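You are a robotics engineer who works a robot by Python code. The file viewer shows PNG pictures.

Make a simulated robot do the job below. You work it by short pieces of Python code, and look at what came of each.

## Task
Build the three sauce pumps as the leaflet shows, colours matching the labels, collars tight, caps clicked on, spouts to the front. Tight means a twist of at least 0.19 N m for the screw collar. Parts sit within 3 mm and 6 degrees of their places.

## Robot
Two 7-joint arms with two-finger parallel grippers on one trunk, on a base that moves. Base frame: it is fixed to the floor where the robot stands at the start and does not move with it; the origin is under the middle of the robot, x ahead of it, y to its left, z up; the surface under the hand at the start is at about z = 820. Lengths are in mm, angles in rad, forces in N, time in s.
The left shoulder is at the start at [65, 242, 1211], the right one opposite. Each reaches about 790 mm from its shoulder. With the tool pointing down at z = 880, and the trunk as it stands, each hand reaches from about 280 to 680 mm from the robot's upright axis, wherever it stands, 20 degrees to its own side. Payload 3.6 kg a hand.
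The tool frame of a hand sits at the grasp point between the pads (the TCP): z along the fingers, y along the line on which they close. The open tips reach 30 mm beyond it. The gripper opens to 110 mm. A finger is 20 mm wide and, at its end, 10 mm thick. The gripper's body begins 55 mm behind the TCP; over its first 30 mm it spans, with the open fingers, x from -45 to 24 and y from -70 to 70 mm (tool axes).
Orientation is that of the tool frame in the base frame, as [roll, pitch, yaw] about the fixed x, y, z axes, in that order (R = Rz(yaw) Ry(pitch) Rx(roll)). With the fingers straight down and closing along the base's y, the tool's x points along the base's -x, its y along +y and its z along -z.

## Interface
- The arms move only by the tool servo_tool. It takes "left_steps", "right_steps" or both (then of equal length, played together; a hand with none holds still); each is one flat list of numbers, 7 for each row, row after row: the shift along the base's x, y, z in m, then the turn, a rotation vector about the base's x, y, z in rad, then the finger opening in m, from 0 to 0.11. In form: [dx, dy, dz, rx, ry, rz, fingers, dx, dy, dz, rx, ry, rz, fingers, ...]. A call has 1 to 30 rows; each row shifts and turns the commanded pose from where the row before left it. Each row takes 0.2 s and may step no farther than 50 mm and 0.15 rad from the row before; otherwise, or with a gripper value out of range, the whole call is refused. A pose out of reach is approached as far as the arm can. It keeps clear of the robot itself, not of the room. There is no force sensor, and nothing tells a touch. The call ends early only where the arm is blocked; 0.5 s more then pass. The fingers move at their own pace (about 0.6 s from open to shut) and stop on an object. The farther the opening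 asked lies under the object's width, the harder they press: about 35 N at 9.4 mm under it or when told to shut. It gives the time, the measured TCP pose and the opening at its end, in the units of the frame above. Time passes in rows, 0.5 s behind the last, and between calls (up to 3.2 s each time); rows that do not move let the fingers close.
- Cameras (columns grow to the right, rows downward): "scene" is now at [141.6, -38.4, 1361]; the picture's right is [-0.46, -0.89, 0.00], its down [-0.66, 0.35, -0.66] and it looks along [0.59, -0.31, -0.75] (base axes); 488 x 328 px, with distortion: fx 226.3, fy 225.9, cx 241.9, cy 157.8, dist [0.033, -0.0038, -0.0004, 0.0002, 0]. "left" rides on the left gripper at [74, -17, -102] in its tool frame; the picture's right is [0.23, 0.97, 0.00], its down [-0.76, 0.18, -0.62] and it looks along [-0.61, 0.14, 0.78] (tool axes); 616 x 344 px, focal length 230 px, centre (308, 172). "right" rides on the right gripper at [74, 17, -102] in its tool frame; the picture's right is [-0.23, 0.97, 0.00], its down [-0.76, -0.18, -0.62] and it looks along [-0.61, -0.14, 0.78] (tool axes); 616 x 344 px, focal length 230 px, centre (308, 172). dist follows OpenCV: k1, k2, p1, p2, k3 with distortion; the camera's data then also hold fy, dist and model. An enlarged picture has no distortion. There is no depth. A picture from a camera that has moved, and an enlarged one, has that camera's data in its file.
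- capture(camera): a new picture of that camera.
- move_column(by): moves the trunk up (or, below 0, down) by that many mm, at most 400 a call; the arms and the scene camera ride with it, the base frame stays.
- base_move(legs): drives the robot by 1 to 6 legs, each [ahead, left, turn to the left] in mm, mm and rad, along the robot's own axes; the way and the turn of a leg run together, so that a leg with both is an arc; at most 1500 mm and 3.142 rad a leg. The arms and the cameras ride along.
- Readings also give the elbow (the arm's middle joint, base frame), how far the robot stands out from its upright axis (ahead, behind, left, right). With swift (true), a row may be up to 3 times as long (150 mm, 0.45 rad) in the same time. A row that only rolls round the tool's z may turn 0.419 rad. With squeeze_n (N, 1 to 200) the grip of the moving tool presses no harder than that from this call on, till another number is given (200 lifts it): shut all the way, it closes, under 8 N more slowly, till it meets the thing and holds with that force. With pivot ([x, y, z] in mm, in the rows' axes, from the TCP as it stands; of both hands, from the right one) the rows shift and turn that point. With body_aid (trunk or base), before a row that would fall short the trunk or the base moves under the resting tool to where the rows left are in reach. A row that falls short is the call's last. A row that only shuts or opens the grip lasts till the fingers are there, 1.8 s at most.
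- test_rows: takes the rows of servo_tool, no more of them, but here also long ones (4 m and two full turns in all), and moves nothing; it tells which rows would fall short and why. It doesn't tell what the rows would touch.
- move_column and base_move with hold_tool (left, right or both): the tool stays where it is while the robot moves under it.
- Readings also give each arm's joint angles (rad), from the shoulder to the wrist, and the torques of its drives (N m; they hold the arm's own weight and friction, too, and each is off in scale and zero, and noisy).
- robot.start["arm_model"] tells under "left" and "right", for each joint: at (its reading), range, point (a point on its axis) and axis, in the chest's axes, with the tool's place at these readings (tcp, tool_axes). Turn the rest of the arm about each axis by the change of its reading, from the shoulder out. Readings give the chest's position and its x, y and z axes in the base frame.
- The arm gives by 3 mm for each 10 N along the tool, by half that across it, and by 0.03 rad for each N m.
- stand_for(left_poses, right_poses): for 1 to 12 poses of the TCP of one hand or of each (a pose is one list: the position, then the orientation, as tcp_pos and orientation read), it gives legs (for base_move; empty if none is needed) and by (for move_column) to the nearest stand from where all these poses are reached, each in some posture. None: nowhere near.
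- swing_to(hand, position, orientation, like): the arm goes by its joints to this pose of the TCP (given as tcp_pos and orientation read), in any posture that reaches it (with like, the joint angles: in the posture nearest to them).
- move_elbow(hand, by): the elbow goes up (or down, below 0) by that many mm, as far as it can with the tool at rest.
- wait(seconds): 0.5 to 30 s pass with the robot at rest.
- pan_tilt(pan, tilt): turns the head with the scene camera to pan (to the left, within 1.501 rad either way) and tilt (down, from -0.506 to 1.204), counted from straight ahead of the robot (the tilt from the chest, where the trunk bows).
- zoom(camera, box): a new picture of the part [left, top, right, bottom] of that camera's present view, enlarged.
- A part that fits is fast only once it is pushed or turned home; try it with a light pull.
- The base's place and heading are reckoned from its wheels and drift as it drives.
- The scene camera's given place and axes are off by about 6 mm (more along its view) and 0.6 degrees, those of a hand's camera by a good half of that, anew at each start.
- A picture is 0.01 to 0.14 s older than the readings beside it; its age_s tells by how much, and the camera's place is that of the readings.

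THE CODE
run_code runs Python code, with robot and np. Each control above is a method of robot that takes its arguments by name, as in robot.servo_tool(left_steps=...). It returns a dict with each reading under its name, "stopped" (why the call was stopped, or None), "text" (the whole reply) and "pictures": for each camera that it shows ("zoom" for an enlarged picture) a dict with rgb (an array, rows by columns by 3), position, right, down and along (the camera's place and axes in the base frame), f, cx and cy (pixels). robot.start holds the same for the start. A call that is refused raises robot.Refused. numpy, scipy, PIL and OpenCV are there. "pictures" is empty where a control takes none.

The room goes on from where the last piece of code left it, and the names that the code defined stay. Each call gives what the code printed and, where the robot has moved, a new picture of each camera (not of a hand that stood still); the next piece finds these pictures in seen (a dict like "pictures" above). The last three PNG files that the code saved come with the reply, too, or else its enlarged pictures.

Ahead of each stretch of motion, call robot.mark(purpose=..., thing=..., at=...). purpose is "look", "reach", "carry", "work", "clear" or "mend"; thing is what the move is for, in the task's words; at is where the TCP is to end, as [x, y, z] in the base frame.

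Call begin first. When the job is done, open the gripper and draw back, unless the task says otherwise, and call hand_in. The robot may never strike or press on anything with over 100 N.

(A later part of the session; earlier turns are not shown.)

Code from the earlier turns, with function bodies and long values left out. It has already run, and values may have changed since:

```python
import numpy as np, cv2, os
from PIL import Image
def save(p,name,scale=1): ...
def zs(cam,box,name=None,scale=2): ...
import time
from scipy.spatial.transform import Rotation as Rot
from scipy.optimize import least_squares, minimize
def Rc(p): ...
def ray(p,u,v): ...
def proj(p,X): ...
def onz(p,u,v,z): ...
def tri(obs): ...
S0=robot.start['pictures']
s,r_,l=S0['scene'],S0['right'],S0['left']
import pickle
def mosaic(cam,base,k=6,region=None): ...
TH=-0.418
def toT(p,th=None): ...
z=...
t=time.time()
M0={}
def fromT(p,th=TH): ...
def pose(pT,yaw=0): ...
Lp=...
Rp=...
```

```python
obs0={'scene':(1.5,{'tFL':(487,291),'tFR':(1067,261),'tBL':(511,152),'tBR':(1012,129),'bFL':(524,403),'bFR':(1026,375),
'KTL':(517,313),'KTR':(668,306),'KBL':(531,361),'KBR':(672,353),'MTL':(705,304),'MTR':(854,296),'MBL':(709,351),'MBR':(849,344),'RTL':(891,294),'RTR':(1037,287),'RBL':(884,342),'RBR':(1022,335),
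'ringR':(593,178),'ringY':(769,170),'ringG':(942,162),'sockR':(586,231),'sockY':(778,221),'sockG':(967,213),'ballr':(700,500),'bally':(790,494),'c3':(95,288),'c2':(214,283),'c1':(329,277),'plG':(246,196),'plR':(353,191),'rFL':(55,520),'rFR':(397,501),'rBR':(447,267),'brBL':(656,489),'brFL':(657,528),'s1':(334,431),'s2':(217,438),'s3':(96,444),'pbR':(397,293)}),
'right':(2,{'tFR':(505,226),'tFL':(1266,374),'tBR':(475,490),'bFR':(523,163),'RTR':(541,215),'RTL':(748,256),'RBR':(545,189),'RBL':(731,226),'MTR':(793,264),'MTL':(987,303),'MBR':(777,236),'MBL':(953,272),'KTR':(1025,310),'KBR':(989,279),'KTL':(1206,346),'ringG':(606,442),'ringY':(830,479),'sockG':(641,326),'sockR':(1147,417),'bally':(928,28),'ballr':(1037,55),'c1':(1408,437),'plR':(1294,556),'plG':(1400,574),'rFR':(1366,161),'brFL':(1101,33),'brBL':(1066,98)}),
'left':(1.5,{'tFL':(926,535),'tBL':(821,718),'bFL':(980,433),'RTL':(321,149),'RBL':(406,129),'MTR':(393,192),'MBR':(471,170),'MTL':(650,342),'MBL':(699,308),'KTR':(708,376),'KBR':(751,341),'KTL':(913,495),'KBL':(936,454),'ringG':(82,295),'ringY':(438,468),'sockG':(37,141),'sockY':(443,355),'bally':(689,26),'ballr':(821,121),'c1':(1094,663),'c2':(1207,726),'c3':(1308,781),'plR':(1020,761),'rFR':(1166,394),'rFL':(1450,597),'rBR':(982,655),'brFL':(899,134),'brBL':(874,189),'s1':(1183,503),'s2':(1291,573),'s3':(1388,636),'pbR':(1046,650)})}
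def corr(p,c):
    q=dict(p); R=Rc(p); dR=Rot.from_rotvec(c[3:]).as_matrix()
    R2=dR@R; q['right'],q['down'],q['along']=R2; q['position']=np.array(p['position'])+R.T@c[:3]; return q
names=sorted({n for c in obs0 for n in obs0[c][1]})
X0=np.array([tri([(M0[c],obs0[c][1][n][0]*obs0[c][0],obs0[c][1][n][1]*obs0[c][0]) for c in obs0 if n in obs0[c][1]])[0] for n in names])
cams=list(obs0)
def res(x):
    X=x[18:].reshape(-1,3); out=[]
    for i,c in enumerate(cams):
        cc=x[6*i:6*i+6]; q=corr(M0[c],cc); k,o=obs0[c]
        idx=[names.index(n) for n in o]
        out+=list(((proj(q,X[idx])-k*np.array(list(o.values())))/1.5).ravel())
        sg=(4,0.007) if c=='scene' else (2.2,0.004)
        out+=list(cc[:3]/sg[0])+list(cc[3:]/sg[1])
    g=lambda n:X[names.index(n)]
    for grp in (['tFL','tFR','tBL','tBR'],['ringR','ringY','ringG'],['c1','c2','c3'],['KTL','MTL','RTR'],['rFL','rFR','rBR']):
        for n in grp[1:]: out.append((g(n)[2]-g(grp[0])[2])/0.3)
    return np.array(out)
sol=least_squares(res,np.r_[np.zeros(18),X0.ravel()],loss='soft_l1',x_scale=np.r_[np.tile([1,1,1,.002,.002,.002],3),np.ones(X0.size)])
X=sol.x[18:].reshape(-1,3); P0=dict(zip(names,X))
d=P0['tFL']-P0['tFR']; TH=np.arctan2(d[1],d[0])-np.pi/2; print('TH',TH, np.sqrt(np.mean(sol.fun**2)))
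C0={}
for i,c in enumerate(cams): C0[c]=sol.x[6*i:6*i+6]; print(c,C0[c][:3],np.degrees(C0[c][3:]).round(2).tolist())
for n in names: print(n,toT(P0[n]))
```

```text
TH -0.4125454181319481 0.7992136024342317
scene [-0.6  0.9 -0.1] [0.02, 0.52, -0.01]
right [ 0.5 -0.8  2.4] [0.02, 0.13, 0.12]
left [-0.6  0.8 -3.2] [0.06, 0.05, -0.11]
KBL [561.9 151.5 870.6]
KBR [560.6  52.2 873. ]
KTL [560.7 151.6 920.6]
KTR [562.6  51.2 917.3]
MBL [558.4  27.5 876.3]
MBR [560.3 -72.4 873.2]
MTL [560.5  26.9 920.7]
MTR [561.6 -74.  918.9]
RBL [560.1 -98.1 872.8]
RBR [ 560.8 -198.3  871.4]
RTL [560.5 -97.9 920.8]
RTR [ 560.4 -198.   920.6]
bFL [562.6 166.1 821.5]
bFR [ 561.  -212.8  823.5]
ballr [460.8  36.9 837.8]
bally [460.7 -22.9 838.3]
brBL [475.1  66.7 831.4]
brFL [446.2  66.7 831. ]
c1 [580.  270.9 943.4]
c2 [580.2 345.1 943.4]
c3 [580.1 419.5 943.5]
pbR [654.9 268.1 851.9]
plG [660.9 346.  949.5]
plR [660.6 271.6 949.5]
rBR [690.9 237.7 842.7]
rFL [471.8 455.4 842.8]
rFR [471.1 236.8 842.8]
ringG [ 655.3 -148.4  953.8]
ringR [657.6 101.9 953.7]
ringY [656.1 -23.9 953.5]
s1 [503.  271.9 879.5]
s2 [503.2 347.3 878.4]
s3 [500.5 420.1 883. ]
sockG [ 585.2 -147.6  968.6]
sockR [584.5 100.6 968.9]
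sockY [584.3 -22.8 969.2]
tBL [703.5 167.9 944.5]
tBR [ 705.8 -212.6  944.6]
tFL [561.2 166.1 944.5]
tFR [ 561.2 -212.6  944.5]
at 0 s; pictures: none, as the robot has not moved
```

```python
sc0=corr(M0['scene'],C0['scene'])
for n,(u,v,z) in {'collarL':(483,57,857),'collarLbot':(485,84,822),'collarR':(1129,55,857),'collarRbot':(1123,80,822),'capR':(412,179,848),'capG':(1130,126,848),'capY':(1505,402,848),'sp1':(1082,184,843),'sp2':(1166,180,843),'sp3':(1247,175,843),'leafBR':(1066,167,822),'wall':(1276,33,822),'wallL':(300,70,822),'edge':(1400,566,822),'trayFR':(345,205,822)}.items():
    print(n,toT(onz(sc0,u*1.5,v*1.5,z)))
print('collarL2',toT(onz(corr(M0['left'],C0['left']),832*1.5,727*1.5,857)))
def pose(pT,yaw=0): 
    return list(map(float,fromT(pT,TH)))+[float(np.pi),0.,float(np.pi+TH+yaw)]
def sf(L=None,R=None):
    kw={}
    if L: kw['left_poses']=[pose(x[:3],*x[3:]) for x in L]
    if R: kw['right_poses']=[pose(x[:3],*x[3:]) for x in R]
    r=robot.stand_for(**kw); print(L,R,'->',r['text'].replace('\n',' '))
sf(L=[(975,242,850)])
sf(R=[(950,-426,850)])
sf(L=[(819,192,850)])
Lp=[(580,271,925),(580,420,1060),(503,272,865),(503,420,865),(661,420,930),(657,102,1100),(656,-148,1100),(656,-148,960)]
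sf(L=Lp)
sf(L=Lp,R=[(461,-83,850),(461,37,850),(656,102,980)])
```

```text
collarL [983.4 242.6 857. ]
collarLbot [988.9 249.  822. ]
collarR [ 937.8 -413.2  857. ]
collarRbot [ 946.4 -420.7  822. ]
capR [801.2 284.1 848. ]
capG [ 831.9 -379.9  848. ]
capY [ 495.  -530.3  848. ]
sp1 [ 757.2 -311.8  843. ]
sp2 [ 757.3 -388.1  843. ]
sp3 [ 758.9 -462.9  843. ]
leafBR [ 807.8 -318.1  822. ]
wall [1024.7 -621.6  822. ]
wallL [1030.6  451.7  822. ]
edge [ 390.8 -410.4  822. ]
trayFR [801.1 351.8 822. ]
collarL2 [797. 181. 857.]
[(975, 242, 850)] None -> legs: [[300.0, 75.0, 0.0], [0.0, 0.0, -1.571]] by: -100.0
None [(950, -426, 850)] -> legs: [[150.0, -375.0, 0.0], [0.0, 0.0, 0.262]] by: 0.0
[(819, 192, 850)] None -> legs: [[225.0, -75.0, 0.0], [0.0, 0.0, -0.524]] by: -100.0
[(580, 271, 925), (580, 420, 1060), (503, 272, 865), (503, 420, 865), (661, 420, 930), (657, 102, 1100), (656, -148, 1100), (656, -148, 960)] None -> legs: [[225.0, -225.0, 0.0], [0.0, 0.0, -0.262]] by: 0.0
[(580, 271, 925), (580, 420, 1060), (503, 272, 865), (503, 420, 865), (661, 420, 930), (657, 102, 1100), (656, -148, 1100), (656, -148, 960)] [(461, -83, 850), (461, 37, 850), (656, 102, 980)] -> legs: [[225.0, -150.0, 0.0], [0.0, 0.0, -0.262]] by: 100.0
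at 0 s; pictures: scene
```

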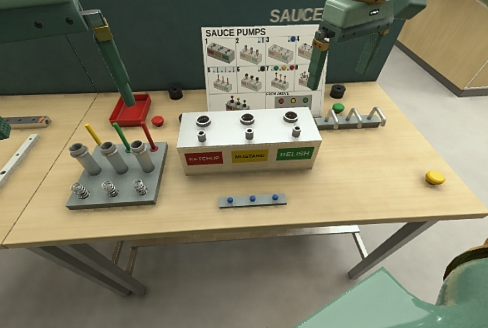

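```python
st=robot.start
def Rof(o): return Rot.from_euler('xyz',o)
for x in (600,650,700,750,800,850,900):
    d=(np.array([x,242,850])-st['left_tcp_pos'])/1000
    print(x,robot.test_rows(left_steps=list(map(float,d))+[0,0,0,0.11])['text'])
```

```text
600 every row is in reach
650 left hand would fall short: row 1 (row 1: the arm is stretched; short by 7.0 mm and 0.0 rad; the last pose is in reach with the trunk moved by -100.0 mm; with body_aid the robot looks for a place from which the rows are in reach)
700 left hand would fall short: row 1 (row 1: the arm is stretched; short by 74.0 mm and 0.0 rad; the last pose is in reach with the trunk moved by -200.0 mm; with body_aid the robot looks for a place from which the rows are in reach)
750 left hand would fall short: row 1 (row 1: the arm is stretched; short by 141.0 mm and 0.0 rad; the last pose is in reach with the trunk moved by -250.0 mm; with body_aid the robot looks for a place from which the rows are in reach)
800 left hand would fall short: row 1 (row 1: the arm is stretched; short by 203.0 mm and 0.0 rad; no clear posture reaches the last pose from here; it does with the base 100.0 mm ahead and 0.0 to the left and the trunk moved by -300.0; with body_aid the robot looks for a place from which the rows are in reach)
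850 left hand would fall short: row 1 (row 1: the arm is stretched; short by 261.0 mm and 0.0 rad; no clear posture reaches the last pose from here; it does with the base 200.0 mm ahead and 0.0 to the left and the trunk moved by -150.0; with body_aid the robot looks for a place from which the rows are in reach)
900 left hand would fall short: row 1 (row 1: the arm is stretched; short by 318.0 mm and 0.0 rad; no clear posture reaches the last pose from here; it does with the base 200.0 mm ahead and 0.0 to the left and the trunk moved by -300.0; with body_aid the robot looks for a place from which the rows are in reach)
at 0 s; pictures: scene
```

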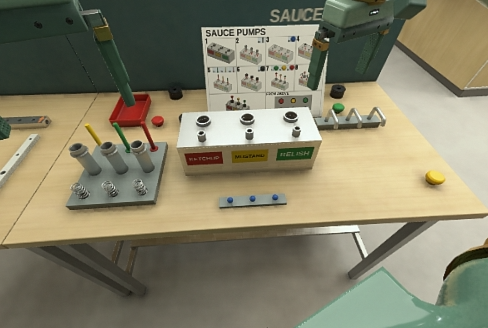

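```python
robot.mark(purpose='look',thing='room between the robot and the table',at=[float(x) for x in st['left_tcp_pos']])
r=robot.pan_tilt(pan=0,tilt=1.204)
print(r['text'])
p=robot.capture(camera='scene')['pictures']['scene']
save(p,'r1.png',3)
print({a:b for a,b in p.items() if a!='rgb'})
```

```text
time_s: 1.3
left_tcp_pos: [410.9, 39.8, 1229.9]
left_orientation: [3.14, -0.001, -3.141]
left_finger_gap: 110.0
left_joint angles: [2.412, 0.298, -1.784, 1.641, 2.857, -1.892, 1.868]
left_joint torques: [13.05, 3.33, 5.7, -5.18, -0.02, -0.25, 0.15]
left_elbow: [301.7, 309.7, 1408.4]
right_tcp_pos: [423.3, -383.6, 1158.2]
right_orientation: [3.141, 0.0, 3.14]
right_finger_gap: 109.9
right_joint angles: [1.887, 1.227, -1.356, 1.852, 2.738, -2.503, 1.651]
right_joint torques: [10.48, -1.94, 6.58, -1.0, 0.06, 0.06, -0.05]
right_elbow: [194.4, -526.2, 1241.6]
trunk travel left (down, up): [-326.0, 437.0]
robot x, y, heading: [-0.3, 0.7, -0.002]
stands out: [473.0, 274.0, 370.0, 594.0]
chest position: [45.9, -0.6, 1213.4]
chest axes: [[0.9921, 0.0, -0.1252], [0.0, 1.0, 0.0001], [0.1252, -0.0001, 0.9921]]
head pan, tilt: [-0.002, 1.199]
{'position': array([ 126.7,   -0.2, 1335.8]), 'right': array([-0., -1., -0.]), 'down': array([-0.9,  0. , -0.4]), 'along': array([ 0.4, -0. , -0.9]), 'f': 226.3, 'cx': 241.9, 'cy': 157.8, 'fy': 225.9, 'dist': array([ 0., -0., -0.,  0.,  0.]), 'model': 'radial', 'age_s': 0.022}
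at 1 s; pictures: scene, r1.png
```

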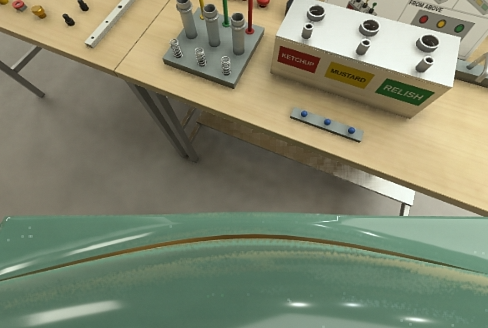

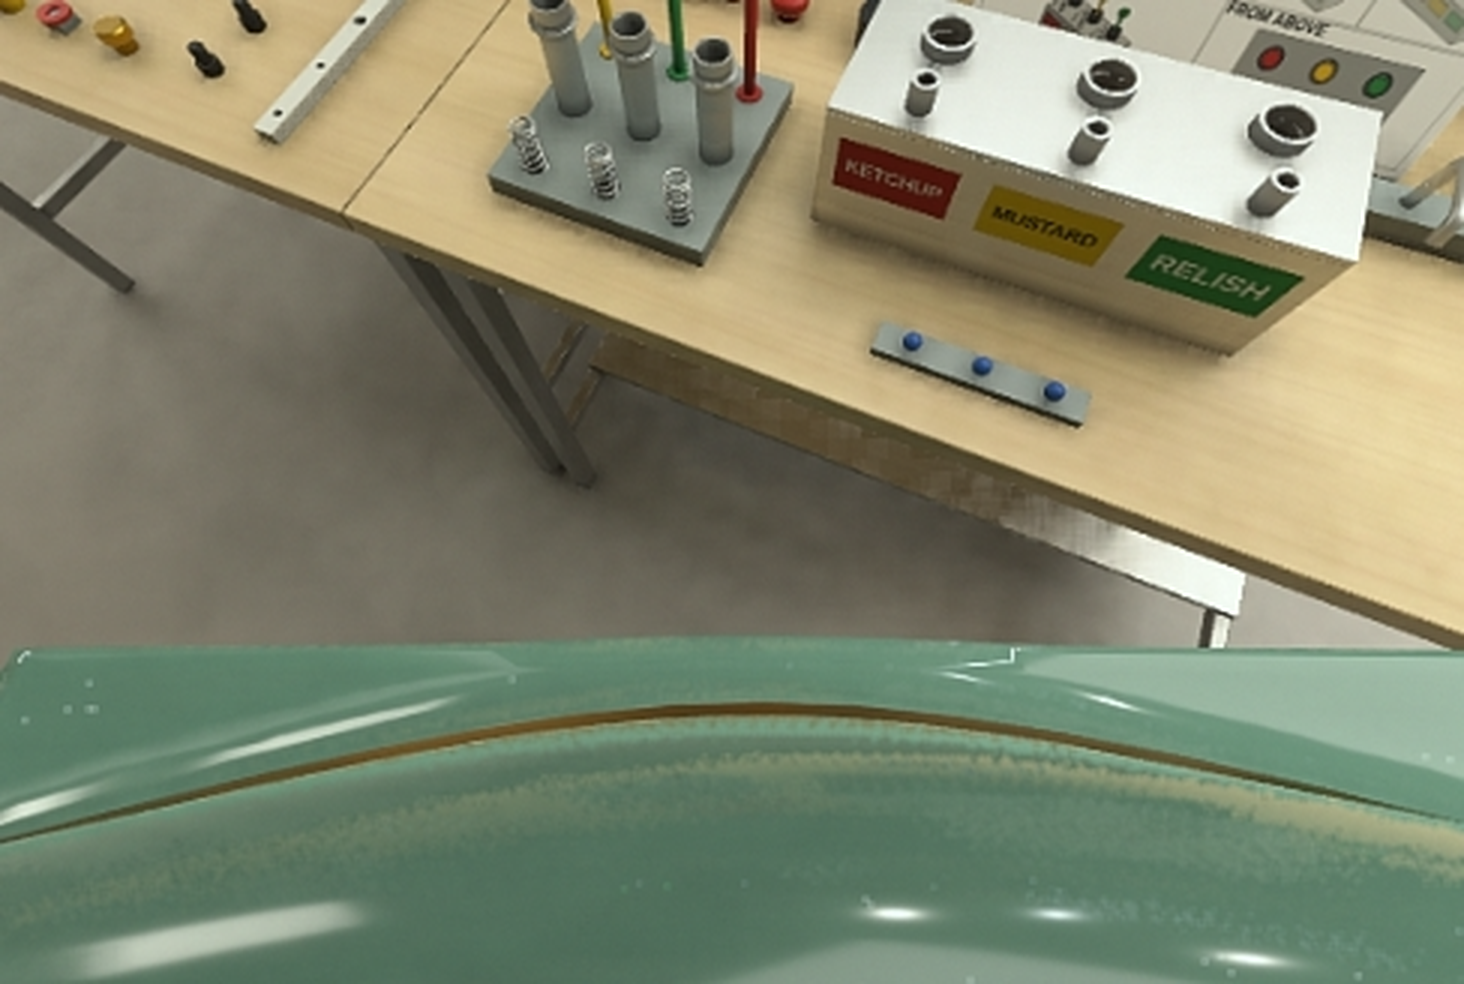

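```python
pd=corr(p,C0['scene'])
print('leg foot L',toT(onz(pd,585/3,487/3,0)),'leg R',toT(onz(sc0|dict(f=226.3,cx=241.9,cy=157.8,dist=s['dist']),352,279,0)))
for z in (100,150,200,250,300):
    print(z,toT(onz(pd,595/3,365/3,z)),toT(onz(pd,1238/3,613/3,z)))
print(ray(pd,244,213))
AM=st['arm_model']
def fk(hand,q,full=False):
    m=AM[hand]; T=np.eye(4); pts=[];axs=[]
    for i in range(7):
        a=np.array(m['axis'][i]);a/=np.linalg.norm(a); pt=np.array(m['point'][i])
        pts.append(T[:3,:3]@pt+T[:3,3]); axs.append(T[:3,:3]@a)
        R=Rot.from_rotvec(a*(q[i]-m['at'][i])).as_matrix(); Ti=np.eye(4);Ti[:3,:3]=R;Ti[:3,3]=pt-R@pt; T=T@Ti
    P=T[:3,:3]@np.array(m['tcp'])+T[:3,3]; R=T[:3,:3]@np.array(m['tool_axes']).T
    return (P,R,np.array(pts),np.array(axs)) if full else (P,R)
for h in ('left','right'):
    P,R,pts,axs=fk(h,r[h+'_joint angles'],True); Cx=np.array(r['chest axes']).T
    print(Cx@P+r['chest position'],(Cx@pts.T).T+r['chest position'], np.linalg.norm(np.diff(pts,axis=0),axis=1))
    P,R,pts,axs=fk(h,np.zeros(7),True); print(pts,axs.round(2),P,R)
```

```text
leg foot L [440.1 528.5   0. ] leg R [ 439.3 -580.4    0. ]
100 [664.1 601.1 100. ] [ 669.4 -682.4  100. ]
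150 [641.8 578.8 150. ] [ 647.  -652.7  150. ]
200 [619.6 556.6 200. ] [ 624.5 -623.   200. ]
250 [597.4 534.3 250. ] [ 602.1 -593.4  250. ]
300 [575.2 512.  300. ] [ 579.7 -563.7  300. ]
(array([ 125.8,    0.4, 1335.6]), array([ 0.1, -0. , -1. ]))
[ 409.5   38.2 1231.7] [[  65.2  173.3 1211.2]
 [  65.2  241.3 1211.2]
 [ 132.7  268.8 1269.9]
 [ 300.5  305.7 1407.8]
 [ 350.2  224.5 1424.7]
 [ 409.7   37.9 1421.7]
 [ 409.6   38.  1366.7]] [ 68.   93.6 220.3  96.7 195.8  55. ]
[[  19.4  173.9    0.2]
 [  19.4  241.9    0.2]
 [  19.5  241.9  -93.4]
 [  48.7  241.8 -311.7]
 [  19.5  241.8 -403.9]
 [  19.6  241.7 -599.8]
 [  19.6  241.7 -654.8]] [[ 0.  -1.   0. ]
 [ 1.  -0.   0. ]
 [-0.   0.   1. ]
 [-0.  -1.   0. ]
 [-0.   0.   1. ]
 [-0.  -0.9  0.5]
 [-0.   0.   1. ]] [  19.7  241.6 -789.8] [[-1. -0.  0.]
 [-0.  1. -0.]
 [-0. -0. -1.]]
[ 421.9 -383.7 1158.4] [[  65.2 -174.1 1211.2]
 [  65.2 -242.1 1211.1]
 [  96.1 -330.3 1217.2]
 [ 193.6 -526.3 1242.3]
 [ 277.7 -496.8 1279.6]
 [ 422.  -383.6 1348.4]
 [ 422.  -383.6 1293.4]] [ 68.   93.6 220.4  96.6 195.9  55. ]
[[  19.4 -173.5    0.2]
 [  19.4 -241.5    0.2]
 [  19.4 -241.6  -93.4]
 [  48.7 -241.6 -311.8]
 [  19.7 -241.6 -404. ]
 [  19.8 -241.7 -599.8]
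 [  19.8 -241.7 -654.9]] [[ 0.  -1.   0. ]
 [-1.  -0.  -0. ]
 [ 0.  -0.  -1. ]
 [ 0.  -1.   0. ]
 [ 0.  -0.  -1. ]
 [ 0.  -0.9 -0.5]
 [ 0.  -0.  -1. ]] [  19.8 -241.7 -789.8] [[-1.  0.  0.]
 [ 0.  1. -0.]
 [-0. -0. -1.]]
at 1 s; pictures: none, as the robot has not moved
```

```python
cur=r
def trows(hand,pts,start=None,yaw0=0):
    p0=np.array(cur[hand+'_tcp_pos']); R0=Rof(cur[hand+'_orientation']); rows=[]
    for q in pts:
        p1=np.array(q[:3],float); yaw=q[3] if len(q)>3 else 0; pit=q[4] if len(q)>4 else 0
        R1=Rot.from_euler('z',yaw)*Rot.from_euler('y',-pit)*Rof([np.pi,0,np.pi])
        rows+=list((p1-p0)/1000)+list((R1*R0.inv()).as_rotvec())+[0.08]; p0,R0=p1,R1
    return robot.test_rows(**{hand+'_steps':[float(x) for x in rows]})['text']
for bx in (160,190,220):
    b=np.array([bx,-23,0])
    Ls=[(580,420,1080),(580,420,960),(580,420,1100),(656,-148,1100),(656,-148,985),(656,-148,1100),(503,272,1050),(503,272,890),(503,272,1050),(661,420,1050),(661,420,950),(661,420,1100),(656,-148,1130),(797,181,1100),(797,181,865),(801,284,865)]
    print(bx,'L',trows('left',[np.array(x)-b for x in Ls]))
    Rs=[(461,-83,1000),(461,-83,860),(461,37,860),(461,37,1050),(656,102,1050),(656,102,1000),(585,102,1100),(495,-530,1050),(495,-530,860),(757,-463,1000),(757,-463,900),(832,-380,1000),(832,-380,860)]
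    print(bx,'R',trows('right',[np.array(x)-b for x in Rs]))
```

```text
160 L every row is in reach
160 R right hand would fall short: row 5, 6, 7, 8, 9, 10, 11, 12, 13 (row 5: the arm would meet the other arm; short by 174.0 mm and 0.0 rad; the last pose is in reach with the trunk moved by -200.0 mm; with body_aid the robot looks for a place from which the rows are in reach)
190 L every row is in reach
190 R right hand would fall short: row 1, 2, 3, 4, 5, 6, 7, 8, 13 (row 1: the arm would meet the robot's body; short by 38.0 mm and 0.0 rad; the last pose is in reach with the trunk moved by -100.0 mm; with body_aid the robot looks for a place from which the rows are in reach)
220 L left hand would fall short: row 7, 8, 9 (row 7: joint 4 at its end (1 is at the shoulder); short by 61.0 mm and 0.0 rad; another posture of the arm reaches the last pose; with body_aid the robot looks for a place from which the rows are in reach)
220 R right hand would fall short: row 1, 2, 3, 4, 5, 6, 7, 8 (row 1: the arm would meet the robot's body; short by 69.0 mm and 0.0 rad; another posture of the arm reaches the last pose; with body_aid the robot looks for a place from which the rows are in reach)
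at 1 s; pictures: scene
```

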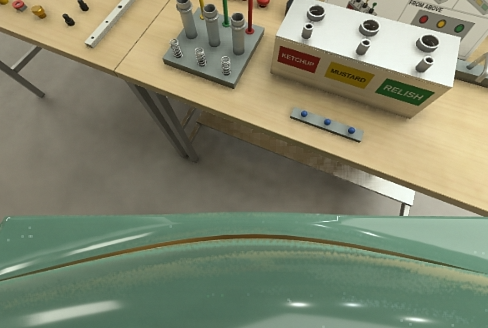

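```python
tgt=fromT((160,-23,0),TH)[:2]-np.array(cur['robot x, y, heading'][:2]); th=TH-cur['robot x, y, heading'][2]
V=np.array([[np.sin(th),-(1-np.cos(th))],[1-np.cos(th),np.sin(th)]])/th
al=np.linalg.solve(V,tgt); print(al,th)
robot.mark(purpose='reach',thing='stand in front of the sauce box',at=[float(x) for x in fromT((571,17,1230),TH)])
r=robot.base_move(legs=[[float(al[0]),float(al[1]),float(th)]]); print(r['text'])
r=robot.pan_tilt(pan=0,tilt=0.93); cur=r; print(r['robot x, y, heading'])
```

```text
[153.4 -56.5] -0.4105454181319481
time_s: 3.9
left_tcp_pos: [527.4, -209.6, 1232.1]
left_orientation: [3.141, 0.0, 2.741]
left_finger_gap: 110.0
left_joint angles: [2.412, 0.298, -1.785, 1.641, 2.855, -1.892, 1.868]
left_joint torques: [12.49, 3.25, 5.7, -4.96, -0.12, -0.1, 0.19]
left_elbow: [530.2, 80.2, 1408.6]
right_tcp_pos: [372.5, -602.8, 1157.9]
right_orientation: [-3.141, 0.0, 2.741]
right_finger_gap: 109.9
right_joint angles: [1.887, 1.227, -1.356, 1.852, 2.738, -2.503, 1.651]
right_joint torques: [10.4, -2.09, 6.58, -0.56, -0.04, 0.04, -0.05]
right_elbow: [105.1, -644.4, 1241.1]
trunk travel left (down, up): [-327.0, 437.0]
robot x, y, heading: [135.1, -85.4, -0.403]
stands out: [473.0, 322.0, 370.0, 594.0]
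chest position: [176.6, -104.1, 1213.4]
chest axes: [[0.9129, -0.3887, -0.1247], [0.3918, 0.9201, 0.0001], [0.1147, -0.049, 0.9922]]
head pan, tilt: [-0.002, 1.199]
[134.9, -85.2, -0.401]
at 5 s; pictures: scene, right, left
```

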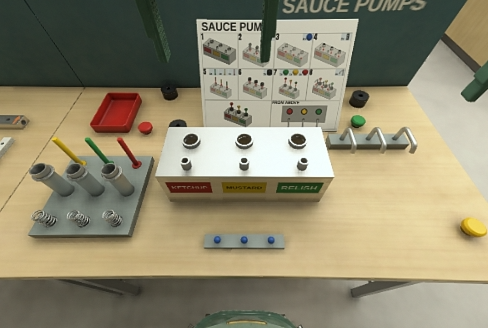

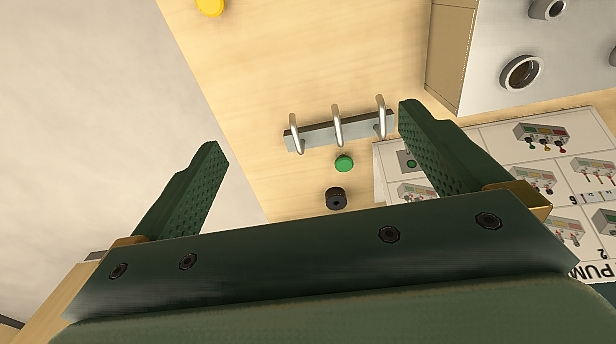

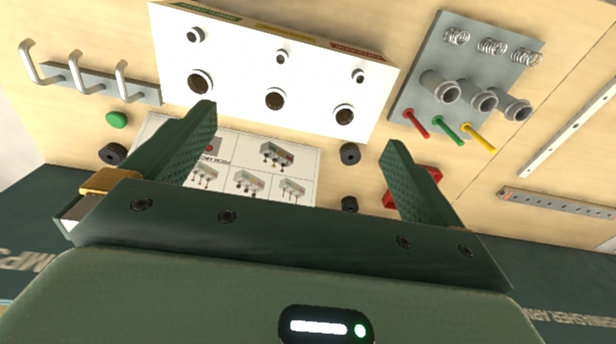

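```python
S1=dict(seen)
M1={}
M1['scene']=mosaic('scene',S1['scene'],6,(20,15,488,255))
M1['right']=mosaic('right',S1['right'],6,(180,0,616,220))
M1['left']=mosaic('left',S1['left'],6,(0,0,550,225))
pickle.dump(M1,open('M1.pkl','wb'))
im=M1['scene']['rgb']
Image.fromarray(im[0:720,1020:2100]).resize((1620,1080),Image.LANCZOS).save('r1.png')
Image.fromarray(im[400:1440,0:1500]).save('r2.png')
Image.fromarray(im[400:1440,1308:2808]).save('r3.png')
```

```text
at 5 s; pictures: r1.png, r2.png, r3.png
```

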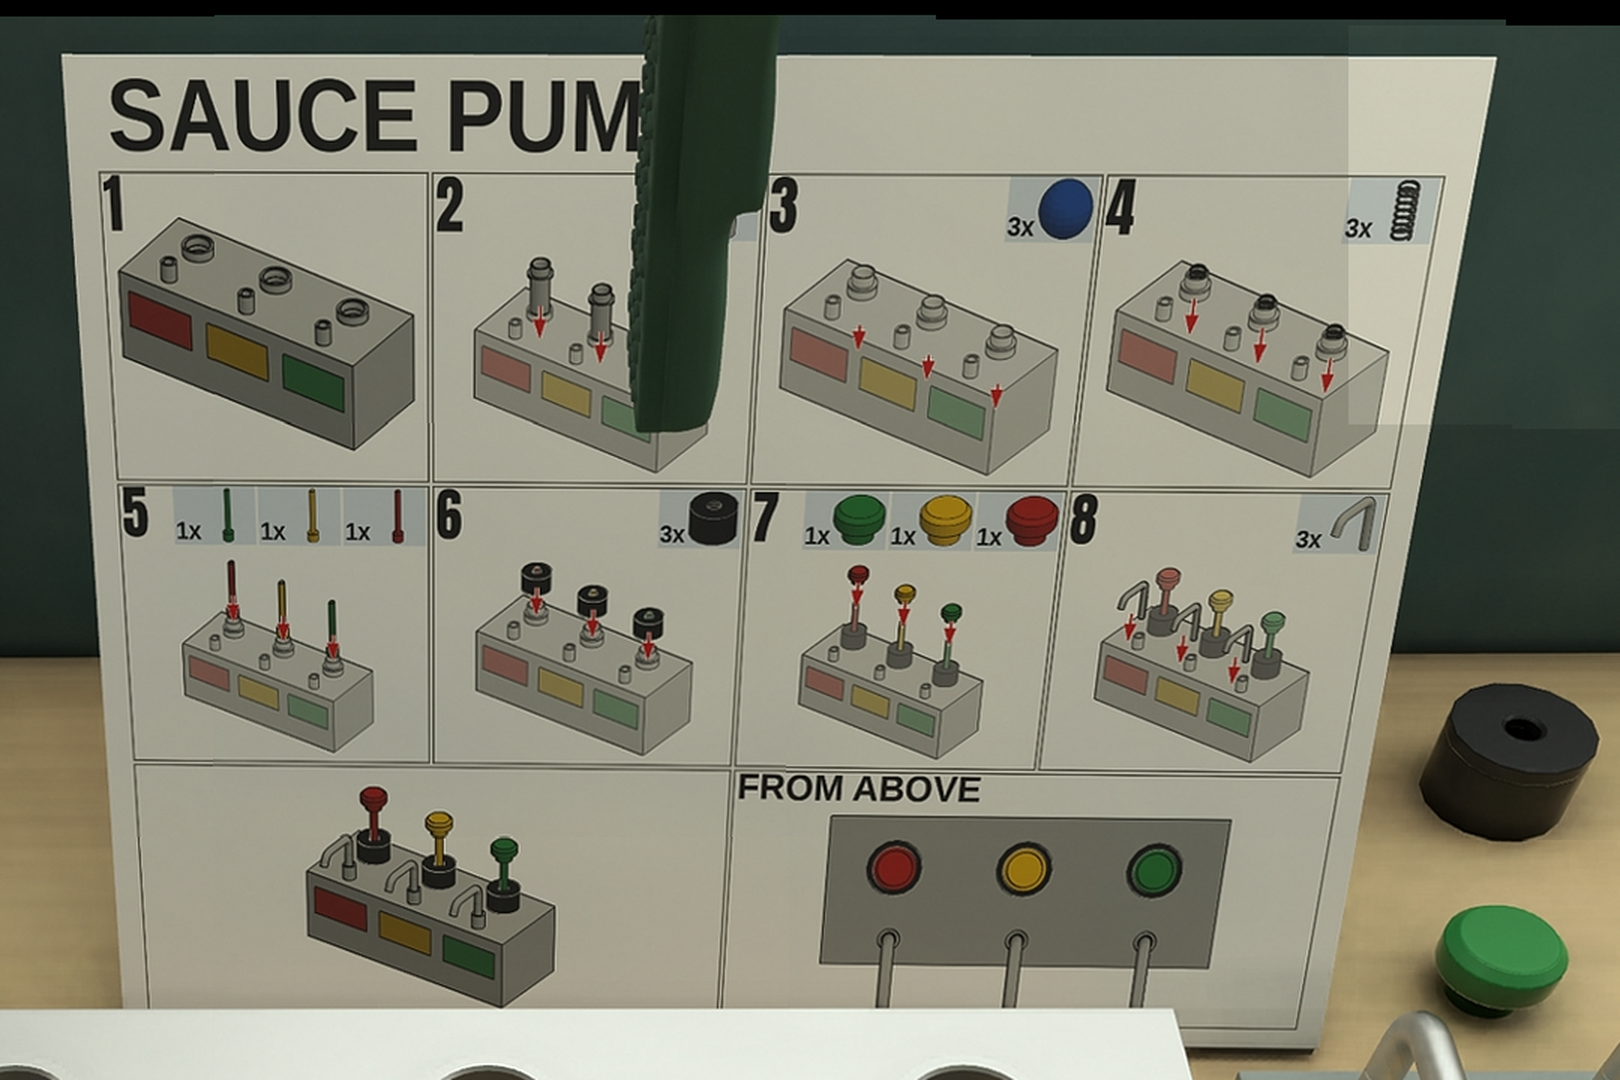

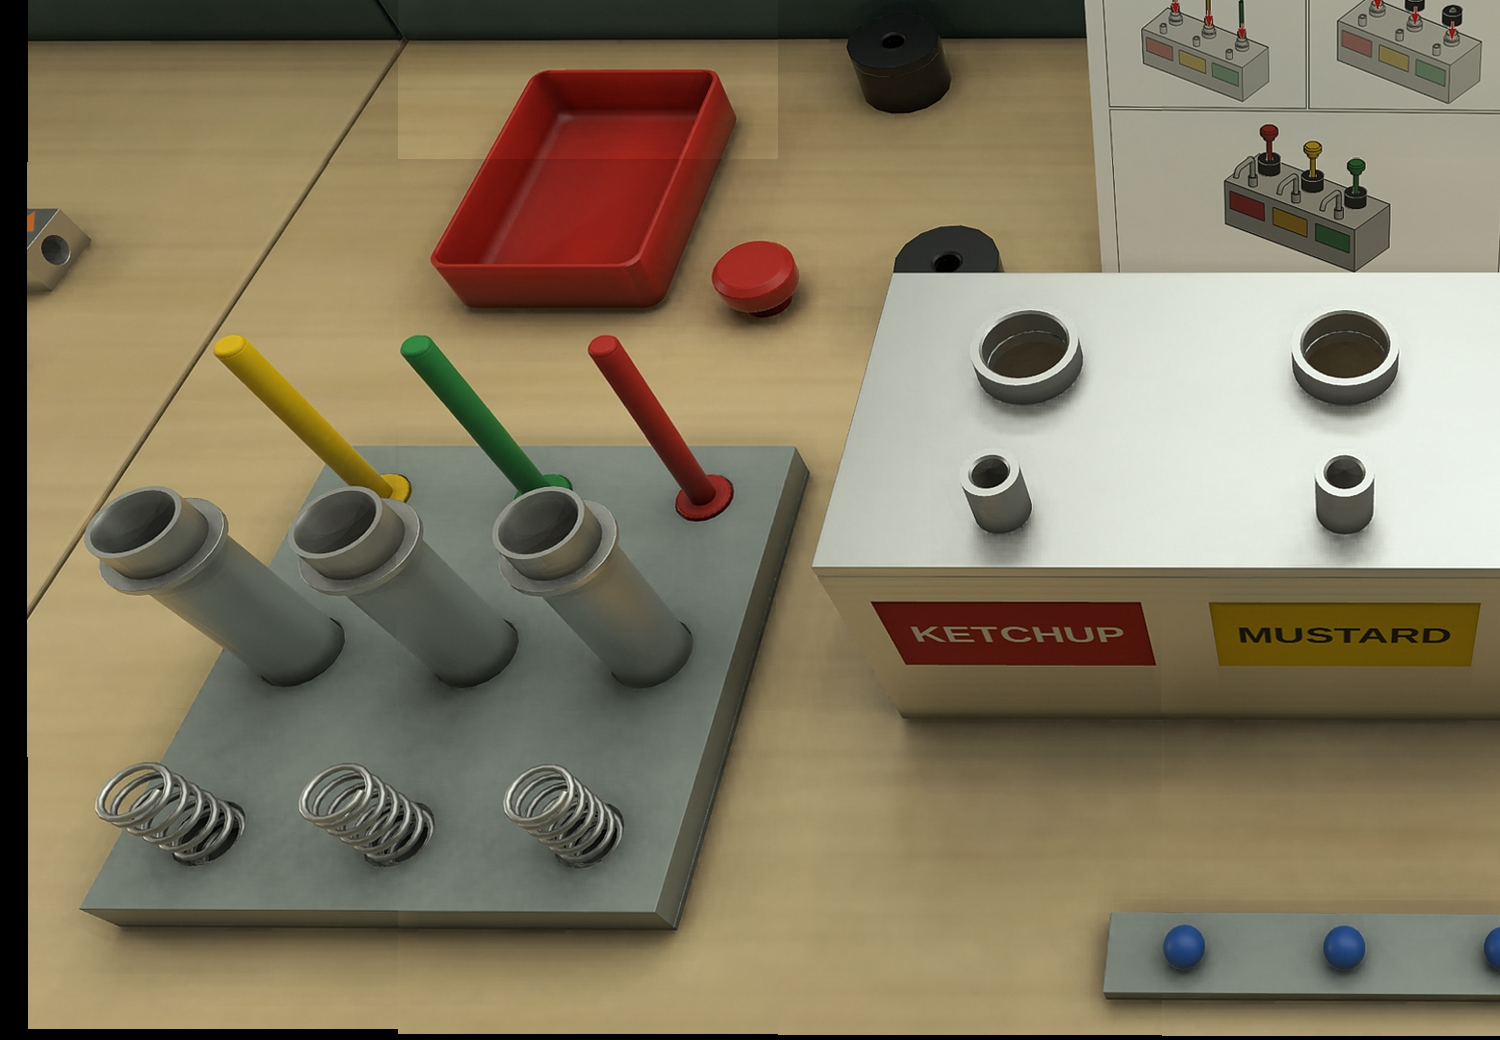

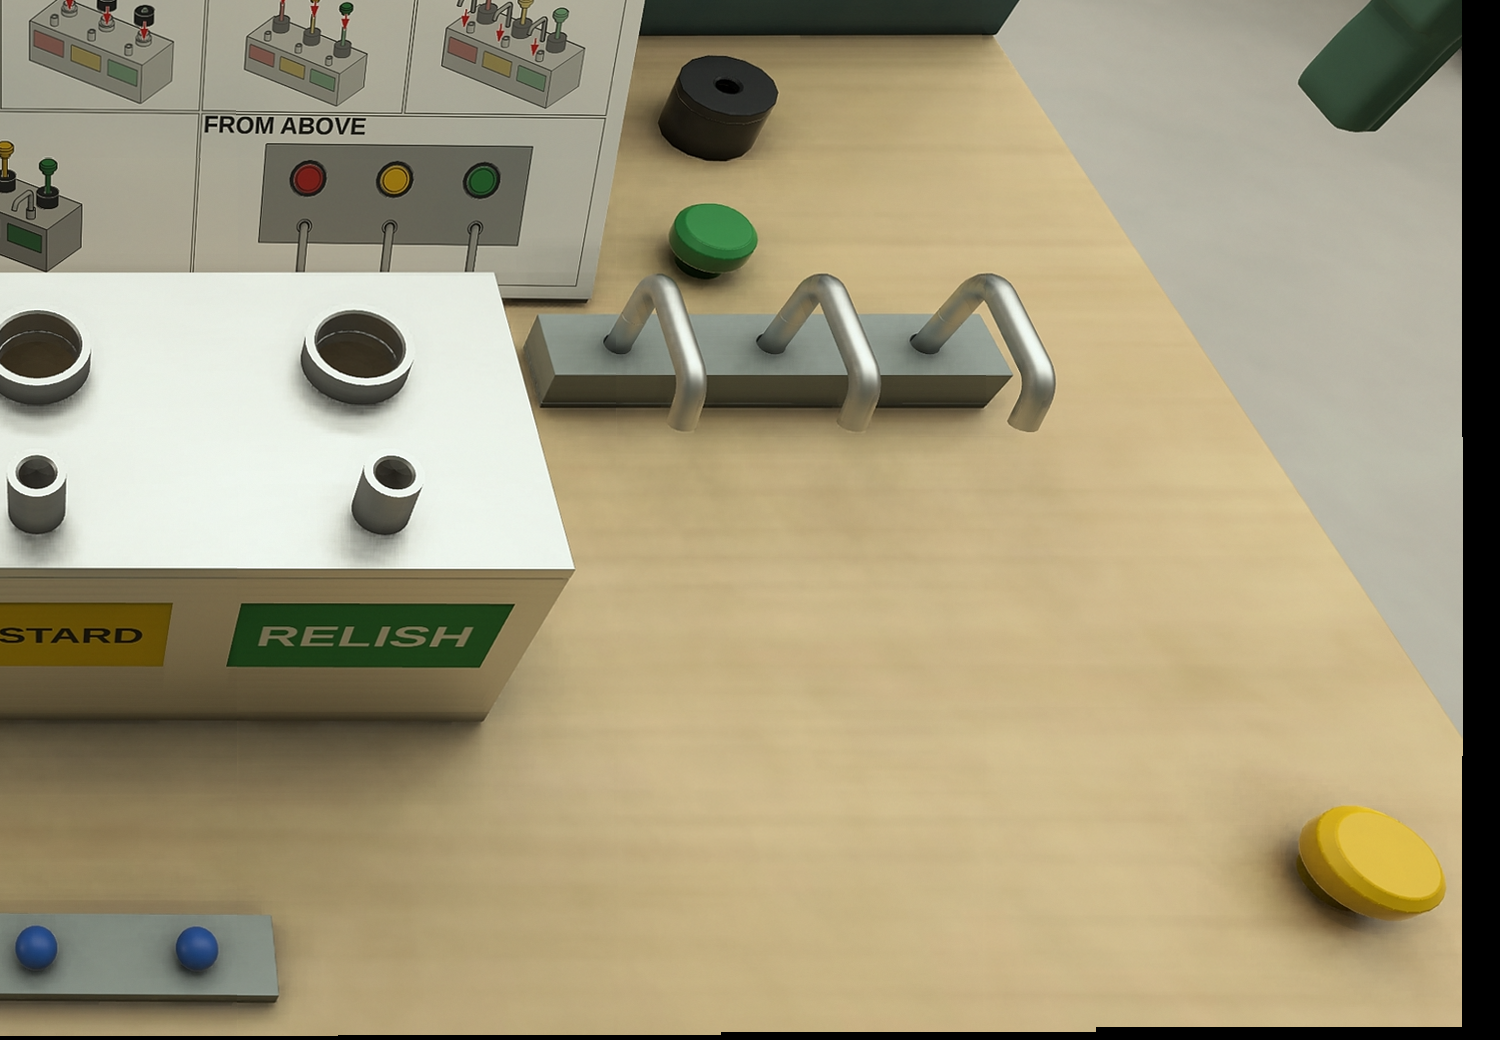

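```python
np.set_printoptions(precision=2,suppress=True,linewidth=170)
def intool(rd,h,p):
    R=Rof(rd[h+'_orientation']).as_matrix(); return R.T@(np.array(p['position'])-rd[h+'_tcp_pos']), (Rc(p)@R)
for h in ('left','right'):
    for rd,p in ((st,S0[h]),(cur,S1[h]),(cur,M1[h])):
        a,b=intool(rd,h,p); print(h,a,b.round(4).tolist())
print(cur['text'])
r2=robot.capture(camera='left'); print(r2.keys()); print(r2['text'])
Image.fromarray(M1['left']['rgb'][:,:1700]).save('r1.png')
Image.fromarray(M1['left']['rgb'][:,1700:]).save('r2.png')
Image.fromarray(M1['right']['rgb']).resize((1744,880)).save('r3.png')
```

```text
left [  74.81  -18.09 -102.75] [[0.2267, 0.974, 0.0017], [-0.761, 0.1782, -0.6238], [-0.6079, 0.1401, 0.7816]]
left [  73.78  -17.28 -100.81] [[0.2264, 0.974, -0.0013], [-0.7626, 0.1764, -0.6224], [-0.606, 0.1419, 0.7827]]
left [  73.78  -17.28 -100.81] [[0.2264, 0.974, -0.0013], [-0.7626, 0.1764, -0.6224], [-0.606, 0.1419, 0.7827]]
right [  73.42   15.64 -101.49] [[-0.2246, 0.9745, 0.0009], [-0.7625, -0.1752, -0.6229], [-0.6068, -0.1406, 0.7823]]
right [  71.62   16.74 -102.81] [[-0.2268, 0.9739, 0.0002], [-0.762, -0.1773, -0.6228], [-0.6065, -0.1414, 0.7824]]
right [  71.62   16.74 -102.81] [[-0.2268, 0.9739, 0.0002], [-0.762, -0.1773, -0.6228], [-0.6065, -0.1414, 0.7824]]
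time_s: 5.0
left_tcp_pos: [527.9, -209.5, 1231.9]
left_orientation: [3.141, 0.0, 2.741]
left_finger_gap: 110.0
left_joint angles: [2.412, 0.298, -1.784, 1.641, 2.855, -1.892, 1.868]
left_joint torques: [12.93, 3.12, 5.98, -5.11, -0.07, -0.22, 0.15]
left_elbow: [531.8, 79.1, 1406.3]
right_tcp_pos: [373.9, -602.5, 1156.9]
right_orientation: [-3.141, 0.0, 2.741]
right_finger_gap: 109.9
right_joint angles: [1.887, 1.227, -1.356, 1.854, 2.737, -2.503, 1.651]
right_joint torques: [10.78, -1.61, 6.43, -0.91, 0.05, 0.03, -0.03]
right_elbow: [105.1, -644.4, 1241.1]
trunk travel left (down, up): [-327.0, 437.0]
robot x, y, heading: [134.9, -85.2, -0.401]
stands out: [473.0, 322.0, 370.0, 594.0]
chest position: [177.0, -104.1, 1213.3]
chest axes: [[0.913, -0.3882, -0.1252], [0.3913, 0.9202, 0.0002], [0.1152, -0.0492, 0.9921]]
head pan, tilt: [-0.002, 0.932]
dict_keys(['stopped', 'text', 'taken', 'pictures'])
taken
at 5 s; pictures: r1.png, r2.png, r3.png
```

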